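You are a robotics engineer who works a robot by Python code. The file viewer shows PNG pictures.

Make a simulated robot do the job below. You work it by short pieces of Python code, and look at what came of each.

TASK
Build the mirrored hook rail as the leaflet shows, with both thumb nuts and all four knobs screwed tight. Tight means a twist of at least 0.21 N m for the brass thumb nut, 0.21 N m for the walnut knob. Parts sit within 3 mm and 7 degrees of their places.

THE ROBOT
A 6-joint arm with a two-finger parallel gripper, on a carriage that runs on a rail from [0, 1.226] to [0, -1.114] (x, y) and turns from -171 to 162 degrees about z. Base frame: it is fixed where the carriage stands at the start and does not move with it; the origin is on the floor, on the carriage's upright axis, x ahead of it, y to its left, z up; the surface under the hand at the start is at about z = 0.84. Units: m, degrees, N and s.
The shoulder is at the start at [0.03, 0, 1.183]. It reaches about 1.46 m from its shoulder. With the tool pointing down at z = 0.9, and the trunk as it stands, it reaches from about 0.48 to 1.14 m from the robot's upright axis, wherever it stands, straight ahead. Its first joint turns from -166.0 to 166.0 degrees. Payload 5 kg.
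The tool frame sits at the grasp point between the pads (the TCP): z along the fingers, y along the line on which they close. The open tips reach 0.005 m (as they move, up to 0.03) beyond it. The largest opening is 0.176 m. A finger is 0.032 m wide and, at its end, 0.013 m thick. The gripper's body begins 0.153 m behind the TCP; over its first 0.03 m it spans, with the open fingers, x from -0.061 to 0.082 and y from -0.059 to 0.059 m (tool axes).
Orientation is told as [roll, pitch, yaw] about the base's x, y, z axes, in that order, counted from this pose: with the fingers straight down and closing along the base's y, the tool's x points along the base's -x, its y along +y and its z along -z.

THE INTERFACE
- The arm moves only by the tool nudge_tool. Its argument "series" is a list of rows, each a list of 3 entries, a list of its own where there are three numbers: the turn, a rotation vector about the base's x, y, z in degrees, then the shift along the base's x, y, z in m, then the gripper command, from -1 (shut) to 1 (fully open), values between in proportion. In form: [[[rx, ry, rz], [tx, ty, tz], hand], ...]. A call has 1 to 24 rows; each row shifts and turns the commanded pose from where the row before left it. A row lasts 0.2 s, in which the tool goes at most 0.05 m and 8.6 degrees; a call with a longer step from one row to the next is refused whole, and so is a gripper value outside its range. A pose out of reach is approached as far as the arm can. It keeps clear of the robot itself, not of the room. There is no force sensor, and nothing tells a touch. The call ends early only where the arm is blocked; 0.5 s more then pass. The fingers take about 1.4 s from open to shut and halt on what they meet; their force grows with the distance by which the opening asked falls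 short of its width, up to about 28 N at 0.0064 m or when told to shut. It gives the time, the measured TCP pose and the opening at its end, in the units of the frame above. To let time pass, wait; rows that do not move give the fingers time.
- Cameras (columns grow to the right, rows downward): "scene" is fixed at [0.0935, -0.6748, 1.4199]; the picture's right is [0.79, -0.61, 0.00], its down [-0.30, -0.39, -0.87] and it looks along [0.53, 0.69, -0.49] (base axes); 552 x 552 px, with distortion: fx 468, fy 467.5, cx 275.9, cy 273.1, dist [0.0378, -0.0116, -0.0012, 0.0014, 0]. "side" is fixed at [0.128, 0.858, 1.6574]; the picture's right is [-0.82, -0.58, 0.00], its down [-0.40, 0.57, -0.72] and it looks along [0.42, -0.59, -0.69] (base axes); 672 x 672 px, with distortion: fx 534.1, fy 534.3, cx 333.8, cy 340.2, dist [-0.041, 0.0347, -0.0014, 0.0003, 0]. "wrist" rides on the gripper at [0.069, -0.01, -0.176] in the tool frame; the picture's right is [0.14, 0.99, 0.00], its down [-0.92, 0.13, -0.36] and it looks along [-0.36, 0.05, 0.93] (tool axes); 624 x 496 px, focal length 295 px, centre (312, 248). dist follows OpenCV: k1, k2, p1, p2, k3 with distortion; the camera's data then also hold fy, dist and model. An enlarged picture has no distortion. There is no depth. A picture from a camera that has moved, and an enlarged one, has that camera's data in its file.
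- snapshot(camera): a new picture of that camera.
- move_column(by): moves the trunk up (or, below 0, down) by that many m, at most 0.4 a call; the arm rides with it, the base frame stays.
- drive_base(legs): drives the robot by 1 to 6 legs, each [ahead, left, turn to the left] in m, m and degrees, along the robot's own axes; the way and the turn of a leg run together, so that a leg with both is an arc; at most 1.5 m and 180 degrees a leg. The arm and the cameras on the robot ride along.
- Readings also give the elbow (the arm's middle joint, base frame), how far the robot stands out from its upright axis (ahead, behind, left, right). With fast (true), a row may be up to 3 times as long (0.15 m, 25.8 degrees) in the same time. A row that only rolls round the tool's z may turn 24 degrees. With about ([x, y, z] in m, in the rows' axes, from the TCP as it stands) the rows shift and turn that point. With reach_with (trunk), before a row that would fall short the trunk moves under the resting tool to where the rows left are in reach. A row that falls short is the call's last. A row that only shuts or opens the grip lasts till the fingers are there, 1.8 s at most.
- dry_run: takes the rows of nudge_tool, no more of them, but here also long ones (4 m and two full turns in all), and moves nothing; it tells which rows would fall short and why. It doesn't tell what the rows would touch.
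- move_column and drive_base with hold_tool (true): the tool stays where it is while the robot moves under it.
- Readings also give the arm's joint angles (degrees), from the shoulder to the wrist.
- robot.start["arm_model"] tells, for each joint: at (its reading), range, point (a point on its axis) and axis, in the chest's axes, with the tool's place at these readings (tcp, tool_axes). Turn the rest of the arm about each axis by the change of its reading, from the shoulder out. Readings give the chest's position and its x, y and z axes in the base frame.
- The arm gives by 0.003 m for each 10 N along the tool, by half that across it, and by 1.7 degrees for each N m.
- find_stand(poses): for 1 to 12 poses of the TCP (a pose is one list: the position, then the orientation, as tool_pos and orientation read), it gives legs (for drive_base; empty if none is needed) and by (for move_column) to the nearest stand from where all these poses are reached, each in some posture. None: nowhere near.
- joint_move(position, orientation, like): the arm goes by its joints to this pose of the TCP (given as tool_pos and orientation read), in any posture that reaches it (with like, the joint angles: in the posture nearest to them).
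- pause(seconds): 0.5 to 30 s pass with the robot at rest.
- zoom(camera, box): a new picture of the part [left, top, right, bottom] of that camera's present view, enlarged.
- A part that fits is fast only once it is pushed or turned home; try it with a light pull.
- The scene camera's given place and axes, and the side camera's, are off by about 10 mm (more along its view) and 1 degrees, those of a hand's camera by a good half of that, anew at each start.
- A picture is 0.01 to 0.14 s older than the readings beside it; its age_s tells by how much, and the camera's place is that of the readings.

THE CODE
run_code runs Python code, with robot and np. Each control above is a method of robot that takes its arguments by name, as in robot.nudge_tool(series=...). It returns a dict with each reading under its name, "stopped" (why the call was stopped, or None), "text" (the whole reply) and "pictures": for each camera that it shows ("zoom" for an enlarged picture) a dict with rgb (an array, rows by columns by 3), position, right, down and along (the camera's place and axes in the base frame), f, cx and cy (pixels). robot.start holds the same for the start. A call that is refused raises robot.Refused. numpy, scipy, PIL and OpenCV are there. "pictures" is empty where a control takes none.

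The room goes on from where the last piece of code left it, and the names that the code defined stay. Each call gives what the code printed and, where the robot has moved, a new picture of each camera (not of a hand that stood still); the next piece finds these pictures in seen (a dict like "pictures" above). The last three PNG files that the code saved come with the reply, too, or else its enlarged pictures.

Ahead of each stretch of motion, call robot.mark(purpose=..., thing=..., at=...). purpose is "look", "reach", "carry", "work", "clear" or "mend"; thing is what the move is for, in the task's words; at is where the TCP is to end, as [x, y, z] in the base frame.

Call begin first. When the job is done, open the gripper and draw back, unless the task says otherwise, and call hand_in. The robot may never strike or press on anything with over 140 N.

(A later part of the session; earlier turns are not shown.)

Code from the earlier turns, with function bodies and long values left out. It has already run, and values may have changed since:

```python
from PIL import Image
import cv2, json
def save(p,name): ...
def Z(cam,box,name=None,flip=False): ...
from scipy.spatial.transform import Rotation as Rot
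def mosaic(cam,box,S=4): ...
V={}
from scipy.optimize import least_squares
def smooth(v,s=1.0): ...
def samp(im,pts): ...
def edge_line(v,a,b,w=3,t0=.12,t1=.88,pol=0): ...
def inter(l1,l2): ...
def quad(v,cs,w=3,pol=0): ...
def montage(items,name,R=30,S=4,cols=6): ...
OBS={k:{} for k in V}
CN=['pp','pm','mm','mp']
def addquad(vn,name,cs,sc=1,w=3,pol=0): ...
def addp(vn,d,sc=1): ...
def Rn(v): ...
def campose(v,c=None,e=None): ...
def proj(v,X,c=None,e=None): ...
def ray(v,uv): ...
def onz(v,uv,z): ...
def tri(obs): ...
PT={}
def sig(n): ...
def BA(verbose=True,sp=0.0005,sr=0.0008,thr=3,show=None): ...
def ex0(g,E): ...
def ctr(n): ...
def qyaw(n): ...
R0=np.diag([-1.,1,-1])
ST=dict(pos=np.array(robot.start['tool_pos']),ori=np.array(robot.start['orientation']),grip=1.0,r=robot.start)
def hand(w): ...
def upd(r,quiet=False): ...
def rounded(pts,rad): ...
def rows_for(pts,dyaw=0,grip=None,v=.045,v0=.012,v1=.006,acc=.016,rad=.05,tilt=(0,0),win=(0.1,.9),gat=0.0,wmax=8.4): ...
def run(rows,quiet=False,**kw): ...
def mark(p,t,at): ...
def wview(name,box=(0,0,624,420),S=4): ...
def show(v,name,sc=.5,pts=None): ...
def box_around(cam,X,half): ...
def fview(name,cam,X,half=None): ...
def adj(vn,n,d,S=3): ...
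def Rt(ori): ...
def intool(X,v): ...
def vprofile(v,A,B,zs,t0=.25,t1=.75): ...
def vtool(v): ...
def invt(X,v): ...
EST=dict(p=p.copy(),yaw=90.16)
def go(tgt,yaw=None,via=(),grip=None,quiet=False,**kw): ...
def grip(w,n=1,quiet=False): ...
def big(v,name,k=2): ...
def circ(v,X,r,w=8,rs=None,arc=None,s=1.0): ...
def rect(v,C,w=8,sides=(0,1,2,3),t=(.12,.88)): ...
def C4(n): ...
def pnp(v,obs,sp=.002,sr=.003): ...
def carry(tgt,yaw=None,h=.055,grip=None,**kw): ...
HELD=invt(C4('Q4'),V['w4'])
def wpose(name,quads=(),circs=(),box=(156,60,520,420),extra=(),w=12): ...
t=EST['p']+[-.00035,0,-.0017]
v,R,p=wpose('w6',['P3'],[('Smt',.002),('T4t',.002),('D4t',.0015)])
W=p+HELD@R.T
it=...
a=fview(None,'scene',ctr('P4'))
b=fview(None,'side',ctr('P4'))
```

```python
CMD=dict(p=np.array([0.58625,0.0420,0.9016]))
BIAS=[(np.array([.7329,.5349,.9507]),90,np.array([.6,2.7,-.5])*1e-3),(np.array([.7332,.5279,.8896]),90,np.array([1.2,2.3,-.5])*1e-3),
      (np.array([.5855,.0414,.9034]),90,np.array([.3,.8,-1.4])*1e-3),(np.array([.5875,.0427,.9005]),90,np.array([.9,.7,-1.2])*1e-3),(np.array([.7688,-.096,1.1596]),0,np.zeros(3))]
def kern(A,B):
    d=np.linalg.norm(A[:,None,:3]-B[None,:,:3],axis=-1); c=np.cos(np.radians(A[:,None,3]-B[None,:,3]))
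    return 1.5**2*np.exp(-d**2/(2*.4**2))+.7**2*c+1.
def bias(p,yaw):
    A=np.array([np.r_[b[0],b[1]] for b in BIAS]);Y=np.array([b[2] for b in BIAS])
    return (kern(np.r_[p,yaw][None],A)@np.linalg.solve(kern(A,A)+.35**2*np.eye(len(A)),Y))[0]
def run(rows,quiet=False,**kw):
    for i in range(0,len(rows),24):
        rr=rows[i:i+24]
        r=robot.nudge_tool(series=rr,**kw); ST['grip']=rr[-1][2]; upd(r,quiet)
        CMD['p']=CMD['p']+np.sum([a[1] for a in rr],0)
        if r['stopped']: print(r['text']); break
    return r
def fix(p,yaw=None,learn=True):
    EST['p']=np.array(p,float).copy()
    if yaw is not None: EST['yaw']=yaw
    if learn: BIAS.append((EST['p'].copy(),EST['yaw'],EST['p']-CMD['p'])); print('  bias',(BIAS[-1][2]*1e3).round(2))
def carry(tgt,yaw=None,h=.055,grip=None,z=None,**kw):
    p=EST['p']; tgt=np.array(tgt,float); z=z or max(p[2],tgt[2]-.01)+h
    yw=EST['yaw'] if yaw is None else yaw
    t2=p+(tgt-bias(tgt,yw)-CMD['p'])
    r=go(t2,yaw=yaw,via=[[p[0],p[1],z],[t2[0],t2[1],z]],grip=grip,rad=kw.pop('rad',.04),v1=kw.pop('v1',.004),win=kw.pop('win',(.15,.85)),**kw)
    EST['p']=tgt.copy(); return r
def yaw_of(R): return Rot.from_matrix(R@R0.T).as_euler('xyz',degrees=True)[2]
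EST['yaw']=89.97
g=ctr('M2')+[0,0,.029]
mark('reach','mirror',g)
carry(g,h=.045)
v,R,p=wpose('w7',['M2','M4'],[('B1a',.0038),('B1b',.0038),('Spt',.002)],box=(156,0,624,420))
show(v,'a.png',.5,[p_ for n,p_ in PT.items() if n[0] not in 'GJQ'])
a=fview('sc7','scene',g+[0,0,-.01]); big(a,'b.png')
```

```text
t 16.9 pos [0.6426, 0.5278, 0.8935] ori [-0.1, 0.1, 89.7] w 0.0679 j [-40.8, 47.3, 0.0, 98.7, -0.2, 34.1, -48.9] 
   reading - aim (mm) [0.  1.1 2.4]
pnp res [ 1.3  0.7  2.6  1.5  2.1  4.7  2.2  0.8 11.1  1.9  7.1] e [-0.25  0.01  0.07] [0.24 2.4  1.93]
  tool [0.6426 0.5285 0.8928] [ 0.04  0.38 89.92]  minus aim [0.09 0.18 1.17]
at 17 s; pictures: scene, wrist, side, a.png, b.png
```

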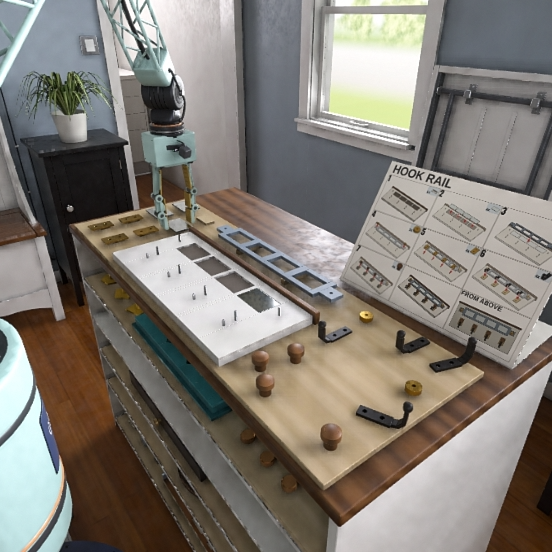

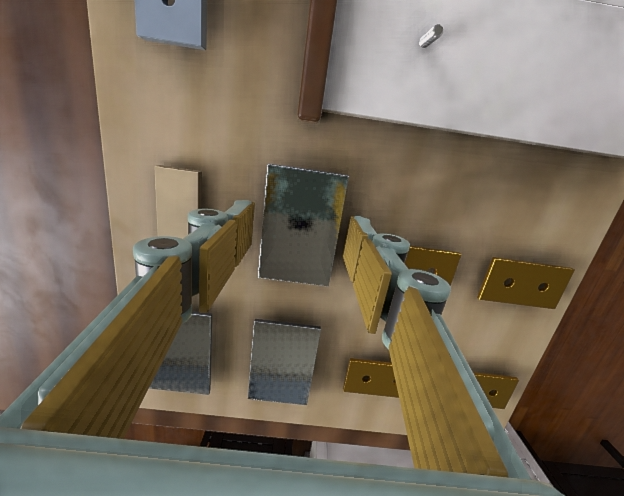

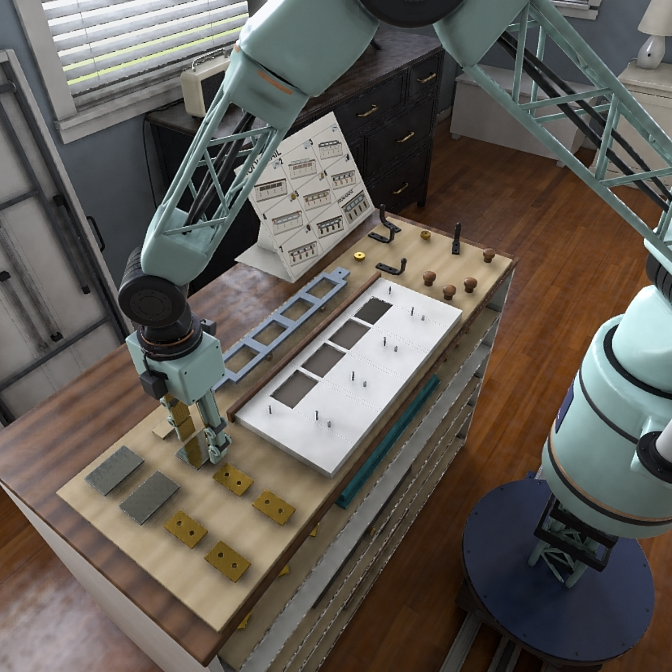

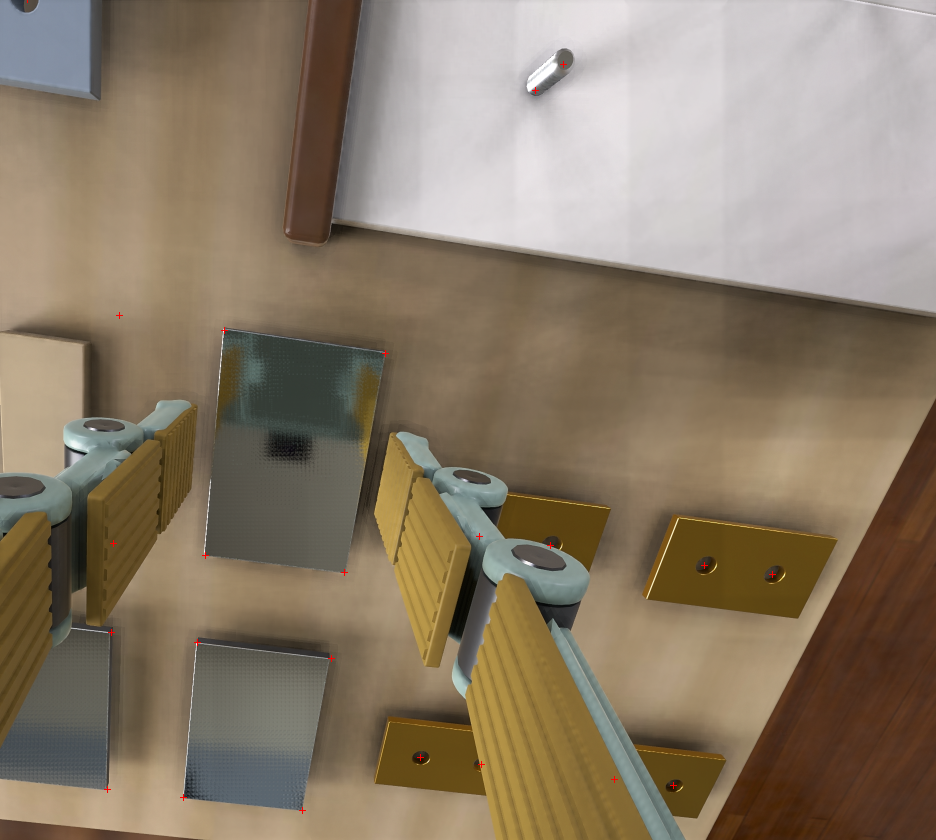

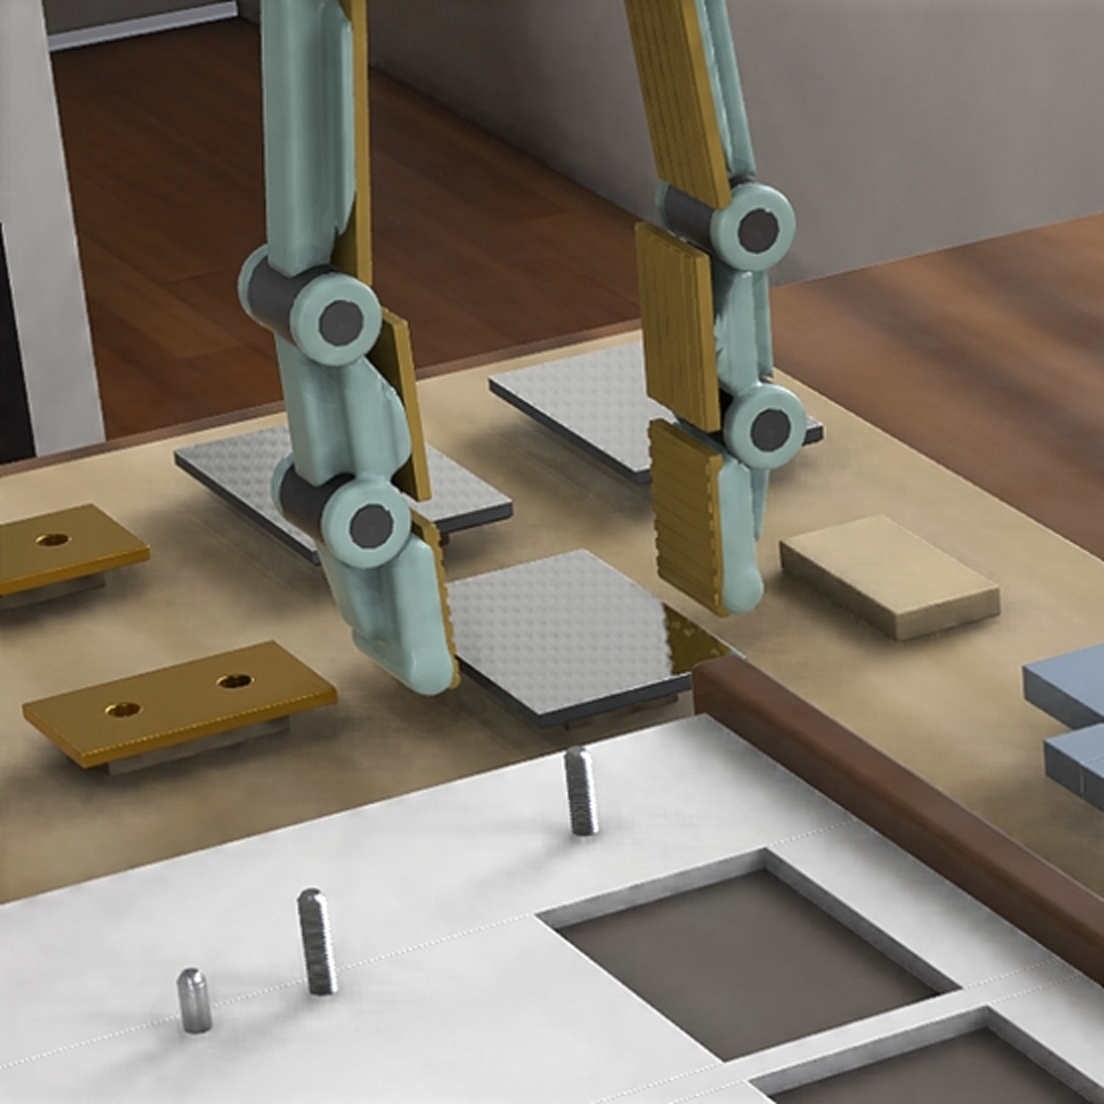

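```python
def refit(name,quads=(),circs=(),w=8,pts={}):
    v=V[name]; o=OBS[name]={}
    for q in quads:
        for n,c in zip(CN,rect(v,C4(q),w=w)): o[q+n]=c
    for n,r_ in circs: o[n]=circ(v,PT[n],r_,w=w)[0]
    o.update(pts)
    R,p=pnp(v,[(PT[n],u) for n,u in o.items()],sr=.0015); return v,R,p
def blob(v,u,rad):
    g=smooth(v,.7).mean(2); u=np.array(u,float)
    for it in range(3):
        x0,y0=int(u[0]-2*rad),int(u[1]-2*rad); n=int(4*rad)
        if x0<0 or y0<0 or x0+n>g.shape[1] or y0+n>g.shape[0]: return None
        s=g[y0:y0+n,x0:x0+n]; yy,xx=np.mgrid[:n,:n]; d=np.hypot(xx+x0-u[0],yy+y0-u[1])
        lo=np.median(s[d<rad*.4]); hi=np.percentile(s[(d>rad*1.2)&(d<rad*1.5)],50)
        nl,lab=cv2.connectedComponents((s<(lo+hi)/2).astype(np.uint8)); m=lab==lab[int(u[1])-y0,int(u[0])-x0]
        u=np.array([xx[m].mean()+x0,yy[m].mean()+y0])
    return u
def jcaps(sv,R,p,w,side=1):
    out={}
    for n,X in dict(p1=(17.1*side,w*500+19.8,-65),m1=(17.1*side,-w*500-19.8,-65),p2=(17.1*side,w*500+18.4,-15),m2=(17.1*side,-w*500-18.4,-15)).items():
        Xw=p+R@np.array(X)*1e-3; rad=.0056*sv['f']/np.linalg.norm(Xw-sv['position'])
        u=blob(sv,proj(sv,Xw),rad)
        if u is None: continue
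        o,d=ray(sv,u); s=((Xw-o)@R[:,0])/(d@R[:,0]); Y=o+s*d; out[n]=Y
        print('   ',n,(u*2).round(0),'tool',((Y-p)@R*1e3).round(1),'z %.4f'%Y[2])
    return out
v,R,p=refit('w7',['M2','M4'],[('B2a',.0038),('B2b',.0038),('B3a',.0038),('B4b',.0038),('Spt',.002)],w=10)
jcaps(V['sc7'],R,p,.068)
for k,w_ in [('1',.07),('2',.07),('4',.055),('5',.055),('6',.055)]:
    print(k); jcaps(V['sc'+k],*vtool(V['w'+k]),w_)
```

```text
pnp res [0.9 2.6 1.2 1.3 1.6 0.2 2.2 1.  0.3 0.1 0.8 0.9 0.5] e [-0.1   0.06  0.05] [0.3  2.34 0.94]
  tool [0.6425 0.5289 0.892 ] [ 0.09  0.23 89.9 ]  minus aim [0.01 0.57 0.35]
    p1 [340. 322.] tool [ 17.1  53.8 -65.8] z 0.9579
    m1 [757. 230.] tool [ 17.1 -53.3 -65.6] z 0.9576
    p2 [370. 525.] tool [ 17.1  52.6 -15.8] z 0.9079
    m2 [769. 429.] tool [ 17.1 -52.  -15.5] z 0.9074
1
    p1 [356. 428.] tool [ 17.1  55.  -65.3] z 1.0161
    m1 [760. 350.] tool [ 17.1 -54.2 -64.9] z 1.0156
    p2 [380. 635.] tool [ 17.1  53.7 -15.1] z 0.9660
    m2 [767. 551.] tool [ 17.1 -52.9 -14.7] z 0.9654
2
    p1 [372. 326.] tool [ 17.1  54.9 -66.1] z 0.9558
    m1 [767. 238.] tool [ 17.1 -54.2 -65.9] z 0.9554
    p2 [395. 523.] tool [ 17.1  53.5 -16. ] z 0.9057
    m2 [773. 431.] tool [ 17.1 -52.9 -15.8] z 0.9053
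4
    p1 [371. 186.] tool [ 17.1  46.7 -65.7] z 0.9692
    p2 [386. 448.] tool [ 17.1  45.5 -15.6] z 0.9191
    m2 [816. 289.] tool [ 17.1 -45.2 -15.3] z 0.9187
5
    p1 [373. 196.] tool [ 17.1  47.4 -65.9] z 0.9666
    p2 [389. 456.] tool [ 17.1  46.1 -15.8] z 0.9164
    m2 [818. 297.] tool [ 17.1 -44.7 -15.6] z 0.9160
6
    p1 [373. 198.] tool [ 17.1  46.8 -65.5] z 0.9660
    p2 [389. 457.] tool [ 17.1  45.5 -15.4] z 0.9159
    m2 [818. 298.] tool [ 17.1 -45.3 -15.1] z 0.9156
at 17 s; pictures: none, as the robot has not moved
```

```python
fix([.6425,.5289,.8922],89.92)
go(EST['p']+[0,-.0005,-.0021],grip=hand(.062),quiet=True)
grip(.049)
v,R,p=wpose('w8',['M4'],[('B2a',.0038),('B2b',.0038),('B3a',.0038),('B4b',.0038),('Spt',.002)],box=(156,0,624,420),w=18)
a=fview('sc8','scene',g+[0,0,-.01]); big(a,'b.png'); jcaps(a,R,p,.055)
cs=rect(v,C4('M2'),w=8); print(np.array([onz(v,c,ctr('M2')[2]) for c in cs])-C4('M2'))
```

```text
bias [0.89 2.97 0.01]
t 18.8 pos [0.6421, 0.5281, 0.8893] ori [-0.1, 0.1, 89.7] w 0.0547 j [-40.7, 47.5, 0.0, 98.8, -0.1, 33.8, -49.0] 
pnp res [1.6 0.7 1.9 0.8 0.1 0.1 0.5 0.8 0.1] e [-0.05 -0.01 -0.01] [-0.63  0.72 -1.7 ]
  tool [0.6429 0.5282 0.8889] [ 0.07  0.14 89.89]  minus aim [ 0.38 -0.18 -1.16]
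    p1 [372. 332.] tool [ 17.1  47.  -65.1] z 0.9541
    m1 [735. 251.] tool [ 17.1 -46.2 -65. ] z 0.9539
    p2 [402. 535.] tool [ 17.1  45.8 -15. ] z 0.9040
    m2 [747. 450.] tool [ 17.1 -44.9 -14.9] z 0.9038
[[ 0.0003 -0.0003 -0.    ]
 [ 0.0001  0.0003 -0.    ]
 [ 0.0003 -0.0003 -0.    ]
 [ 0.0004 -0.0001  0.0001]]
at 19 s; pictures: scene, wrist, side, b.png
```

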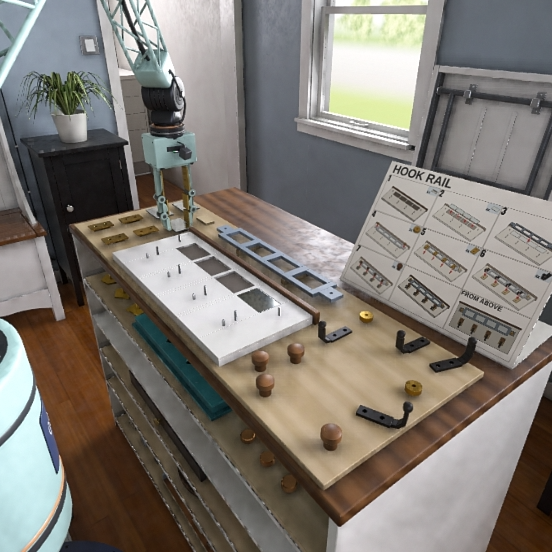

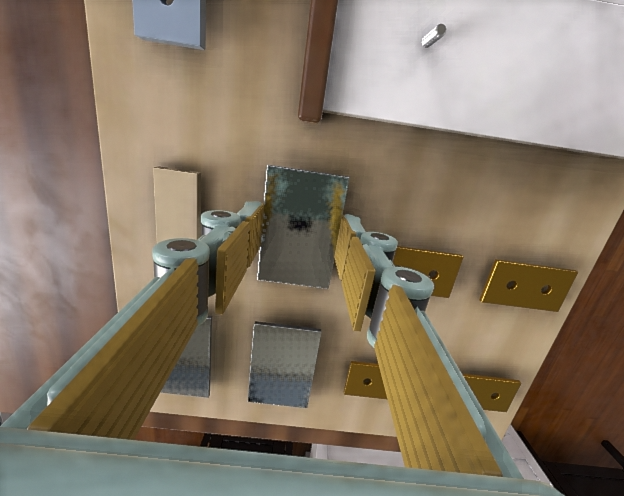

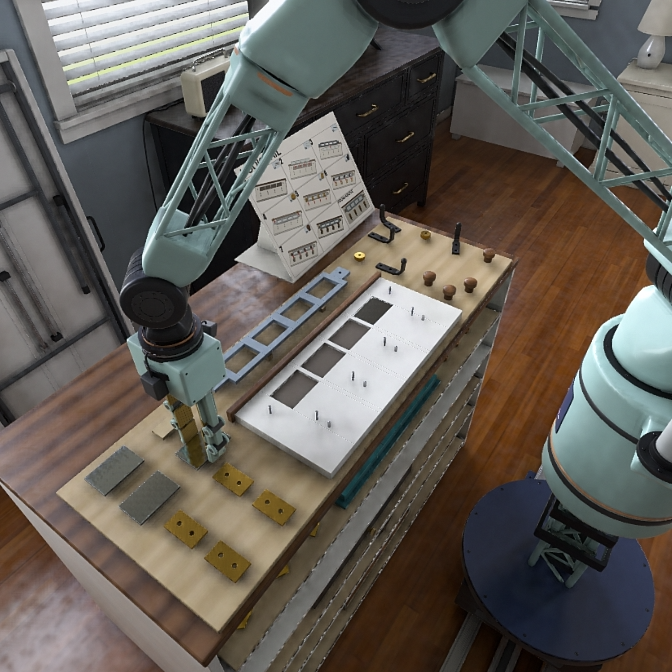

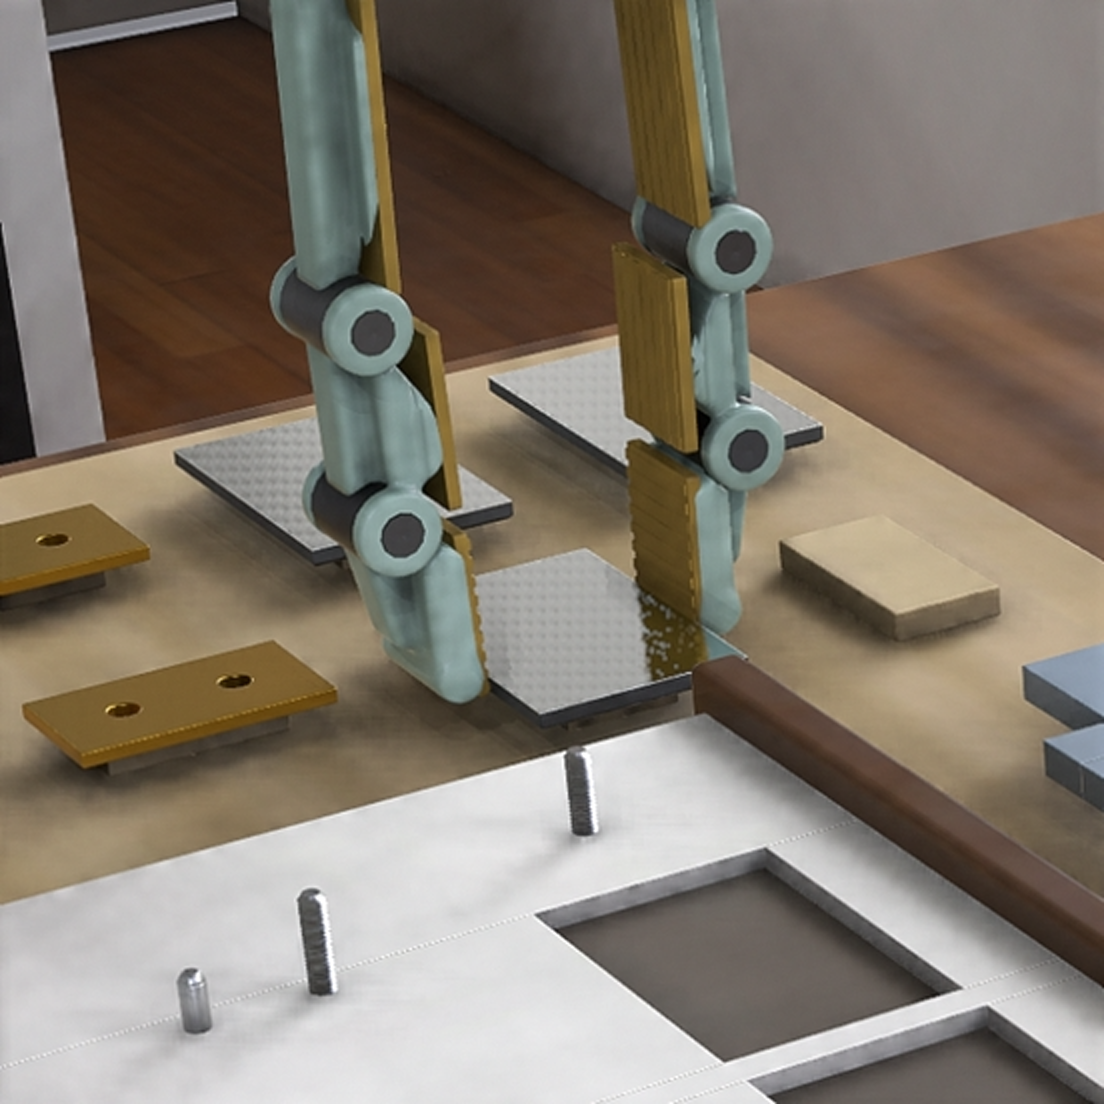

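```python
BIAS[:]=[b for i,b in enumerate(BIAS) if i not in (0,1,5)]
BIAS.append((np.array([.7329,.5278,.8885]),90,np.array([1.2,2.1,-1.2])*1e-3))
fix([.6429,.5282,.8886],89.9)
def held_rect(v,L,Wd,ztool,guess):
    """mirror corners in tool frame from the wrist view, on the plane z=ztool"""
    R,p=vtool(v); cs=rect(v,p+guess@R.T,w=6); out=[]
    for c in cs:
        o,d=ray(v,c); o=(o-p)@R; d=d@R; out.append(o+d*(ztool-o[2])/d[2])
    return np.array(out)
H1=held_rect(V['w4'],0,0,.0251,HELD); H2=held_rect(V['w8'],0,0,.0259,HELD)
print((H1*1e3).round(2),H1.mean(0)*1e3,HELD.mean(0)*1e3);print((H2*1e3).round(2),H2.mean(0)*1e3)
HB=HELD.mean(0)-H1.mean(0); HB[2]=0
def place_hover(pk,Hc,dz=.002):
    Rz=Rt([.1,.05,89.95]); t=ctr(pk)-Rz@(Hc.mean(0)+HB); t[2]=.9005+dz; return t
t=place_hover('P3',H2); print(t)
mark('carry','mirror',t-[0,0,.002])
carry(t,v1=.002)
v,R,p=wpose('w9',['P4','P2'],[('Smt',.002),('T4t',.002),('D4t',.0015),('T3t',.002),('D3t',.0015)],box=(156,0,624,420),w=14)
show(v,'a.png',.5,[p_ for n,p_ in PT.items() if n[0] not in 'GJQ'])
a=fview('sc9','scene',ctr('P3')); big(a,'b.png'); jcaps(a,R,p,.055)
Hc=held_rect(v,0,0,.0259,HELD); W=p+(Hc+HB)@R.T; print((W-C4('P3'))*1e3,(W.mean(0)-ctr('P3'))*1e3)
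```

```text
bias [ 1.29  2.77 -1.49]
[[-42.67 -27.89  25.1 ]
 [ 42.19 -27.68  25.1 ]
 [ 42.23  27.29  25.1 ]
 [-42.58  27.33  25.1 ]] [-0.2078 -0.2379 25.1   ] [-0.1791 -0.0252 25.1244]
[[-42.36 -27.81  25.9 ]
 [ 42.15 -27.46  25.9 ]
 [ 42.81  27.51  25.9 ]
 [-42.29  27.28  25.9 ]] [ 0.0779 -0.117  25.9   ]
[0.5871 0.1393 0.9025]
t 22.3 pos [0.5882, 0.137, 0.9035] ori [-0.1, 0.1, 89.7] w 0.0547 j [-14.0, 35.9, 0.0, 130.2, -0.5, 13.9, -75.3] 
   reading - aim (mm) [ 0.5 -3.9  1.1]
pnp res [5.1 9.1 3.9 1.9 0.3 0.9 4.6 3.7 2.6 2.6 0.9 1.8 2.4] e [-0.02 -0.07  0.12] [-1.02  0.49 -1.35]
  tool [0.5873 0.139  0.9031] [-0.09  0.13 89.98]  minus aim [ 0.13 -0.27  0.57]
    p1 [366. 190.] tool [ 17.1  47.  -65.6] z 0.9686
    p2 [389. 438.] tool [ 17.1  45.8 -15.5] z 0.9186
    m2 [804. 300.] tool [ 17.1 -45.  -15.1] z 0.9183
[[-0.5887 -0.898   7.0797]
 [-0.2756  0.0922  7.2556]
 [ 1.0489 -0.0061  7.2354]
 [ 1.049  -0.903   7.0221]] [ 0.3084 -0.4287  7.1482]
at 22 s; pictures: scene, wrist, side, a.png, b.png
```

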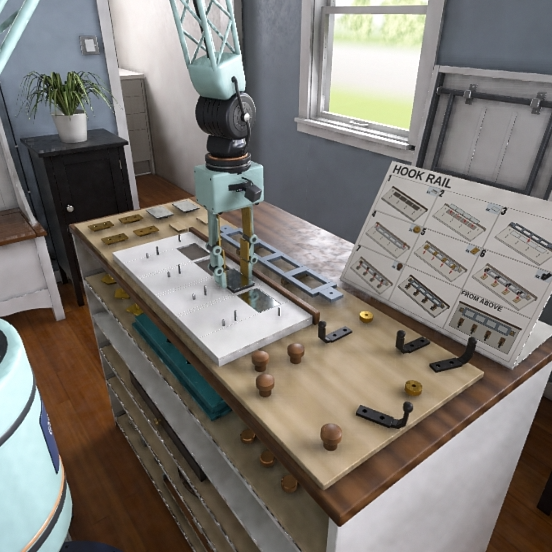

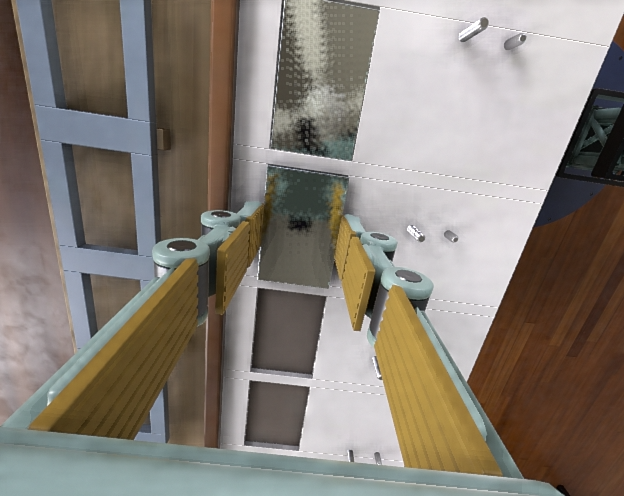

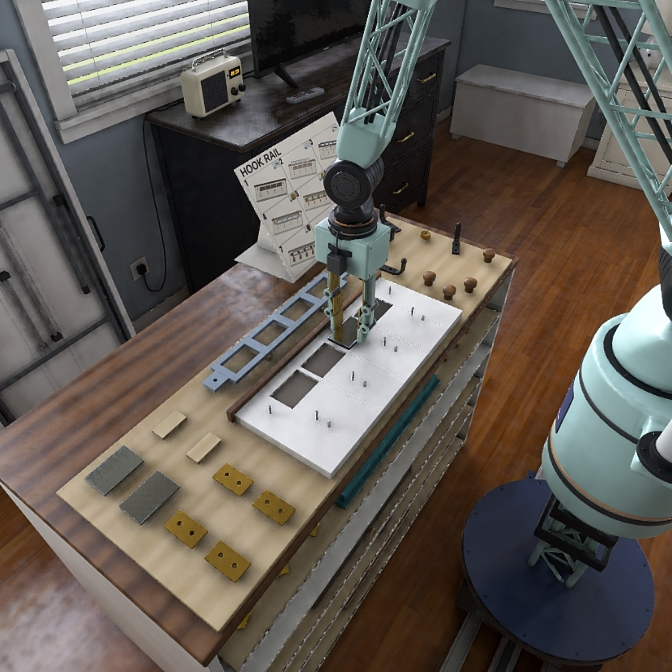

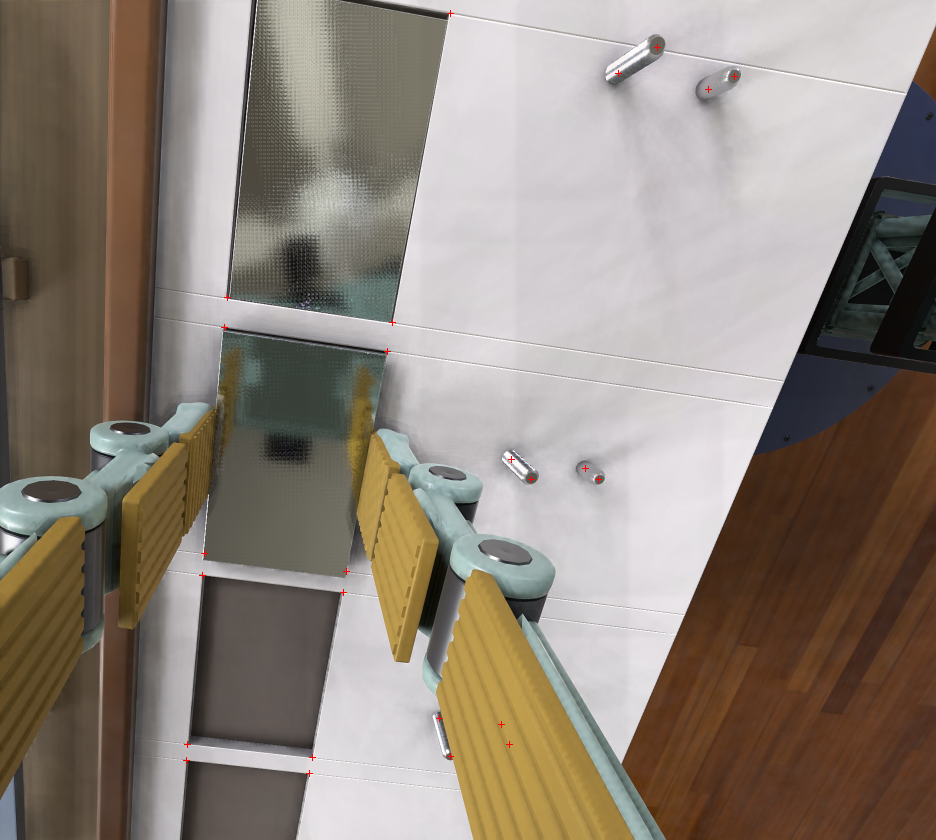

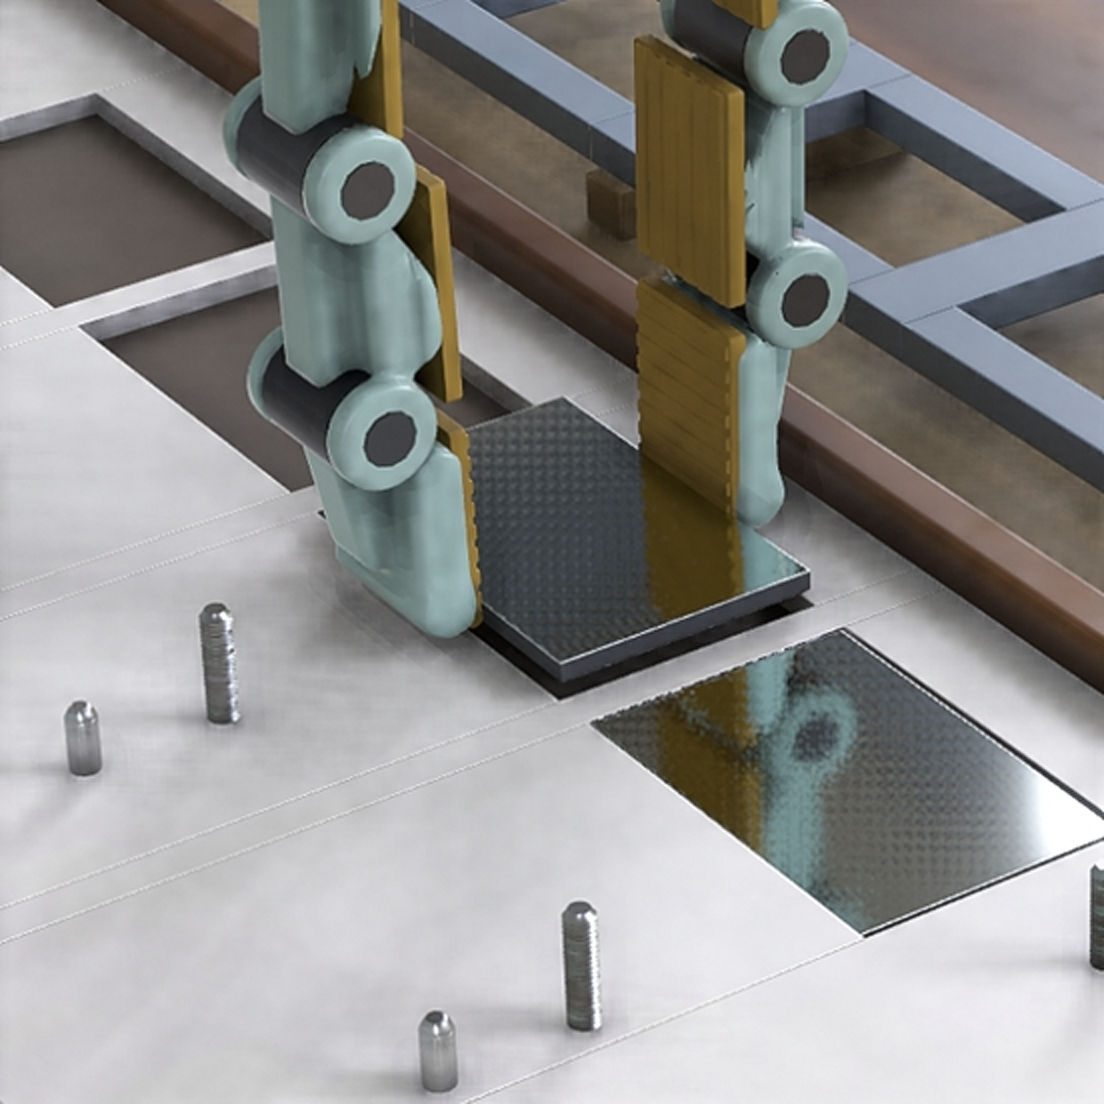

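```python
def seg_samples(A,B,step=.003,m=.003):
    L=np.linalg.norm(B-A); n=max(3,int((L-2*m)/step)); t=np.linspace(m,L-m,n)/L
    return A+(B-A)*t[:,None],np.tile((B-A)/L,(n,1))
def circ_samples(X,r,n=24):
    th=np.arange(n)*2*np.pi/n; U=np.stack([np.cos(th),np.sin(th),0*th],1); return X+U*r,np.cross([0,0,1],U)
def cat(L): return np.vstack([a for a,b in L]),np.vstack([b for a,b in L])
def quad_samples(C,**k): return cat([seg_samples(C[i],C[(i+1)%4],**k) for i in range(4)])
def fmask(v,grow=14):
    """fingers, by their colours, joined to the bottom of the picture"""
    if '_m' not in v:
        h=cv2.cvtColor(cv2.GaussianBlur(v['rgb'],(0,0),1.5),cv2.COLOR_RGB2HSV).astype(int)
        m=((h[...,0]>60)&(h[...,0]<95)&(h[...,1]>25)&(h[...,2]>70))|((h[...,0]>=17)&(h[...,0]<=26)&(h[...,1]>150))
        v['_m']=(cv2.dilate(m.astype(np.uint8),np.ones((2*grow+1,)*2,np.uint8))>0)|(cv2.dilate((v['rgb'].max(2)==0).astype(np.uint8),np.ones((5,5),np.uint8))>0)&False
    return v['_m']
def edgefit(v,model,x0,sig,w0=16,usemask=True,gmin=6,ws=(6,3,2),verbose=True,s=1.0):
    """model(x)->(uv, uv_ahead); fits x to picture edges"""
    im=smooth(v,s); H,W_=im.shape[:2]; x=np.array(x0,float)
    def nrm(x):
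        P,Q=model(x); T=Q-P; N=np.stack([T[:,1],-T[:,0]],1); return P,N/np.linalg.norm(N,axis=1)[:,None]
    P,N=nrm(x); ok=(P[:,0]>w0+3)&(P[:,1]>w0+3)&(P[:,0]<W_-w0-4)&(P[:,1]<H-w0-4)
    if usemask: ok[ok]=~fmask(v)[P[ok,1].astype(int),P[ok,0].astype(int)]
    D=np.stack(np.meshgrid(np.arange(-w0,w0+1),np.arange(-w0,w0+1)),-1).reshape(-1,2).astype(float)
    Q=P[ok][None]+D[:,None]; sc=np.sqrt(np.linalg.norm(samp(im,Q+.7*N[ok])-samp(im,Q-.7*N[ok]),axis=-1)).mean(1); d0=D[sc.argmax()]
    for it,w in enumerate(ws):
        P,N=nrm(x); P=P[ok]+(d0 if it==0 else 0);N=N[ok]; ss=np.arange(-w,w+.01,.2)
        Q=P[:,None]+ss[None,:,None]*N[:,None]; G=np.linalg.norm(samp(im,Q+.5*N[:,None])-samp(im,Q-.5*N[:,None]),axis=-1)
        k=(G*np.exp(-ss**2/(2*(w*1.2)**2))).argmax(1); good=(G.max(1)>gmin)&(k>0)&(k<len(ss)-1); T=P+ss[k][:,None]*N
        f=lambda x:np.r_[(((model(x)[0][ok]-T)*N).sum(1)[good])/1.0,(x-x0)/sig*2]
        r=least_squares(f,x,x_scale=sig,loss='cauchy',f_scale=1.0 if it else 2.0); x=r.x
    e=r.fun[:good.sum()]
    if verbose: print('  edgefit n %d/%d med %.2f px shift'%(good.sum(),ok.sum(),np.median(np.abs(e))),d0)
    v['_T']=(T[good],e)
    return x
def camfit(v,S,sr=.002,sp=.002,**k):
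    X,T=S
    x=edgefit(v,lambda e:(proj(v,X,None,e),proj(v,X+T*1e-4,None,e)),np.zeros(6),np.array([sr]*3+[sp]*3),**k); v['e']=x
    R,p=vtool(v); print('  tool',p,Rot.from_matrix(R@R0.T).as_euler('xyz',degrees=True).round(2),'e',np.degrees(x[:3]).round(2),'minus aim',((p-EST['p'])*1e3).round(2)); return R,p
def board_S(skip=(),studs=None):
    L=[quad_samples(C4(n)) for n in ['P1','P2','P3','P4'] if n not in skip]
    for n in (studs if studs is not None else ['Sp','Sm','T1','T2','T3','T4','D1','D2','D3','D4']): L.append(circ_samples(PT[n+'t'],.0015 if n[0]=='D' else .002,12))
    return cat(L)
def dots(v,name,sc=.5,extra=None):
    im=v['rgb'].copy(); T,e=v['_T']
    for t,a in zip(T,e): cv2.circle(im,(int(round(t[0])),int(round(t[1]))),3,(0,255,0) if abs(a)<1.5 else (255,0,0),-1)
    Image.fromarray(cv2.resize(im,None,fx=sc,fy=sc,interpolation=cv2.INTER_AREA)).save(name)
v=V['w9']; R,p=camfit(v,board_S(skip=['P3'])); dots(v,'a.png')
W=p+(Hc+HB)@R.T; print((W-C4('P3'))*1e3,(W.mean(0)-ctr('P3'))*1e3)
b=fview('sd9','side',ctr('P3'))
it=[]
for k in ['w9','sc9','sd9']: it+=[(V[k],proj(V[k],X),k+' '+n) for X,n in zip(W,CN)]
it+=[(v,proj(v,PT[n]),n) for n in ['T3t','D3t','T4t','D4t']]
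montage(it,'b.png',R=24,S=5,cols=4)
```

```text
edgefit n 197/223 med 0.30 px shift [-8.  2.]
  tool [0.5871 0.1388 0.903 ] [-0.01  0.04 89.91] e [0.06 0.01 0.04] minus aim [-0.02 -0.45  0.5 ]
[[-0.7194 -1.0776  7.0284]
 [-0.5191 -0.0878  7.0803]
 [ 0.8054 -0.113   7.1363]
 [ 0.9185 -1.0099  7.0467]] [ 0.1214 -0.5721  7.0729]
at 22 s; pictures: a.png, b.png
```

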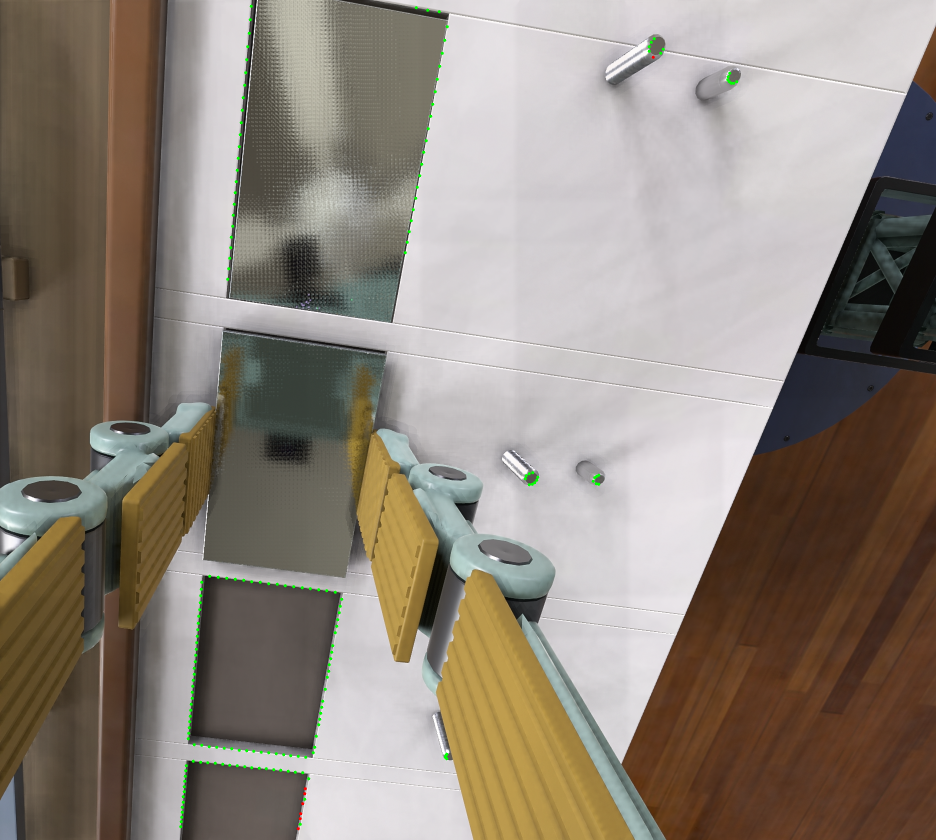

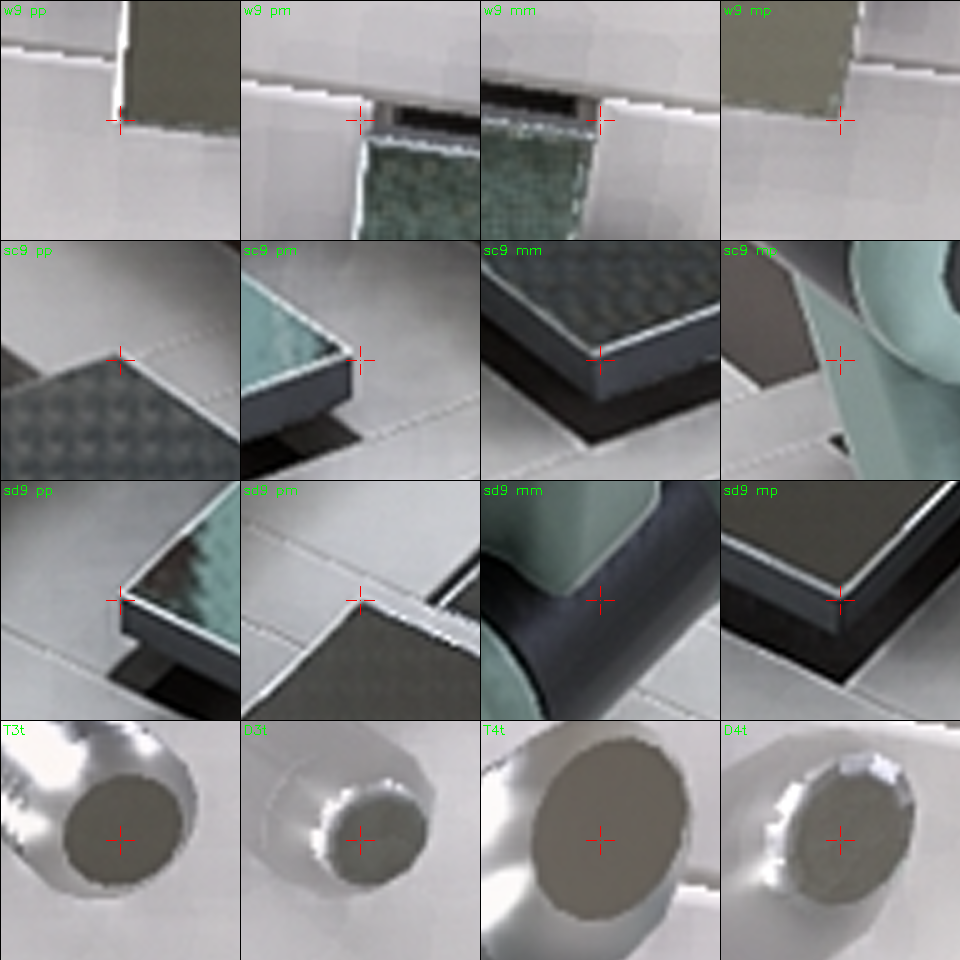

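```python
fix(p,89.91)
H2c=HELD.copy(); H2c[:,2]=.0259; H2c[:,:2]+=(H2.mean(0)-H1.mean(0))[:2]*.7
go(EST['p']+[-.0001,.0003,-.0022],v0=.001,v1=.001)
def check_mirror(name,pk,Hc,box=(180,0,520,420)):
    v=wview(name,box); R,p=camfit(v,board_S(skip=[pk]))
    W=p+Hc@R.T; print(((W-C4(pk))*1e3).round(2),(W.mean(0)-ctr(pk))*1e3)
    a=fview(None,'scene',ctr(pk)); b=fview(None,'side',ctr(pk)); it=[]
    for k in [v,a,b]: it+=[(k,proj(k,X),n) for X,n in zip(W,CN)]
    montage(it,'a.png',R=24,S=5,cols=4); return v,R,p
v,R,p=check_mirror('w10','P3',H2c)
```

```text
bias [ 0.74  0.7  -0.89]
t 23.0 pos [0.5869, 0.1379, 0.9023] ori [-0.1, 0.1, 89.7] w 0.0547 j [-14.0, 36.1, 0.0, 130.1, -0.4, 13.8, -75.4] 
   reading - aim (mm) [-0.1 -1.2  1.5]
  edgefit n 199/217 med 0.22 px shift [-6.  4.]
  tool [0.5873 0.1391 0.9008] [ 0.02  0.03 89.9 ] e [-0.04  0.    0.07] minus aim [ 0.26 -0.01 -0.02]
[[-0.6  -0.91  4.81]
 [-0.51  0.69  4.83]
 [ 0.98  0.89  4.91]
 [ 0.97 -0.91  4.85]] [ 0.2111 -0.0597  4.8515]
at 23 s; pictures: scene, wrist, side, a.png
```

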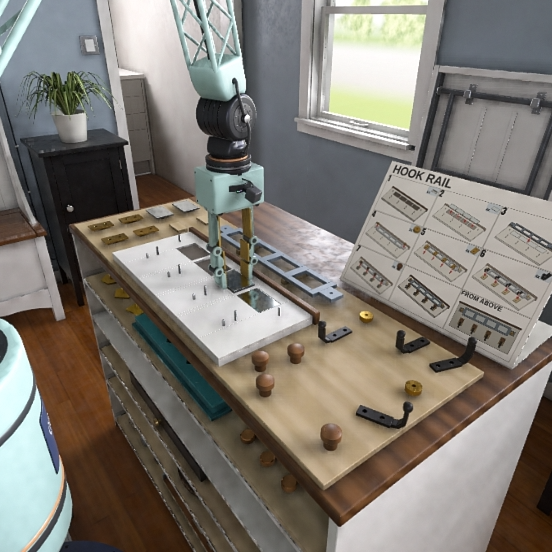

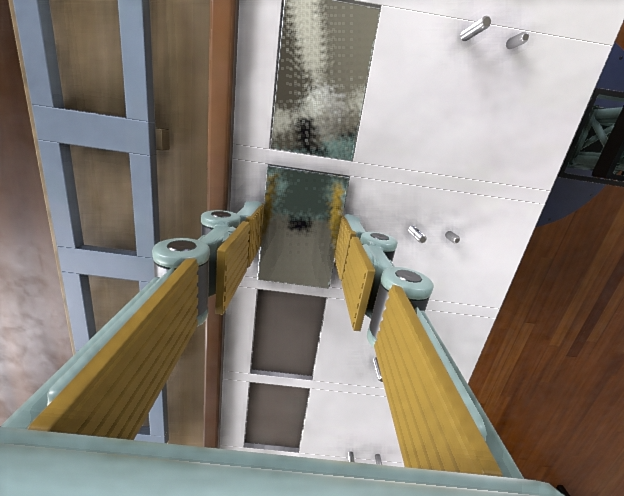

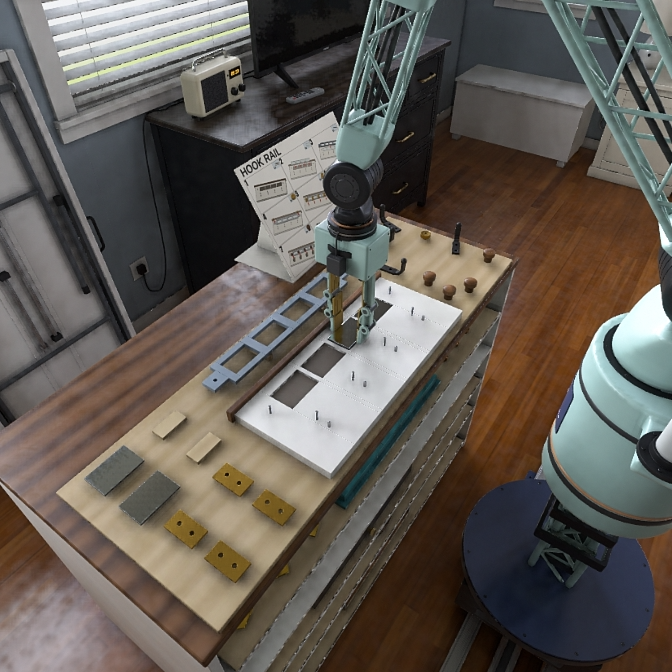

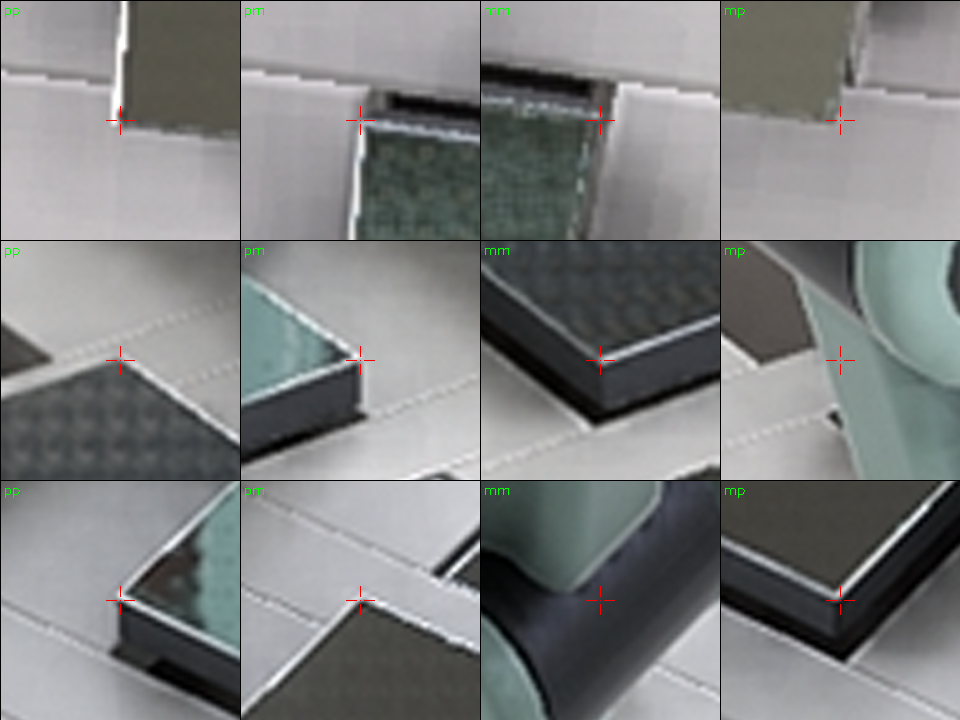

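```python
fix(p,89.9)
mark('clear','mirror',EST['p']+[0,0,.045])
grip(.068)
a=fview(None,'scene',ctr('P3')); b=fview(None,'side',ctr('P3')); save(a,'a.png'); save(b,'b.png')
```

```text
bias [ 1.    0.69 -0.91]
t 23.7 pos [0.5871, 0.1379, 0.902] ori [-0.1, 0.1, 89.7] w 0.068 j [-14.0, 36.1, 0.0, 130.2, -0.4, 13.7, -75.4]
at 24 s; pictures: scene, wrist, side, a.png, b.png
```

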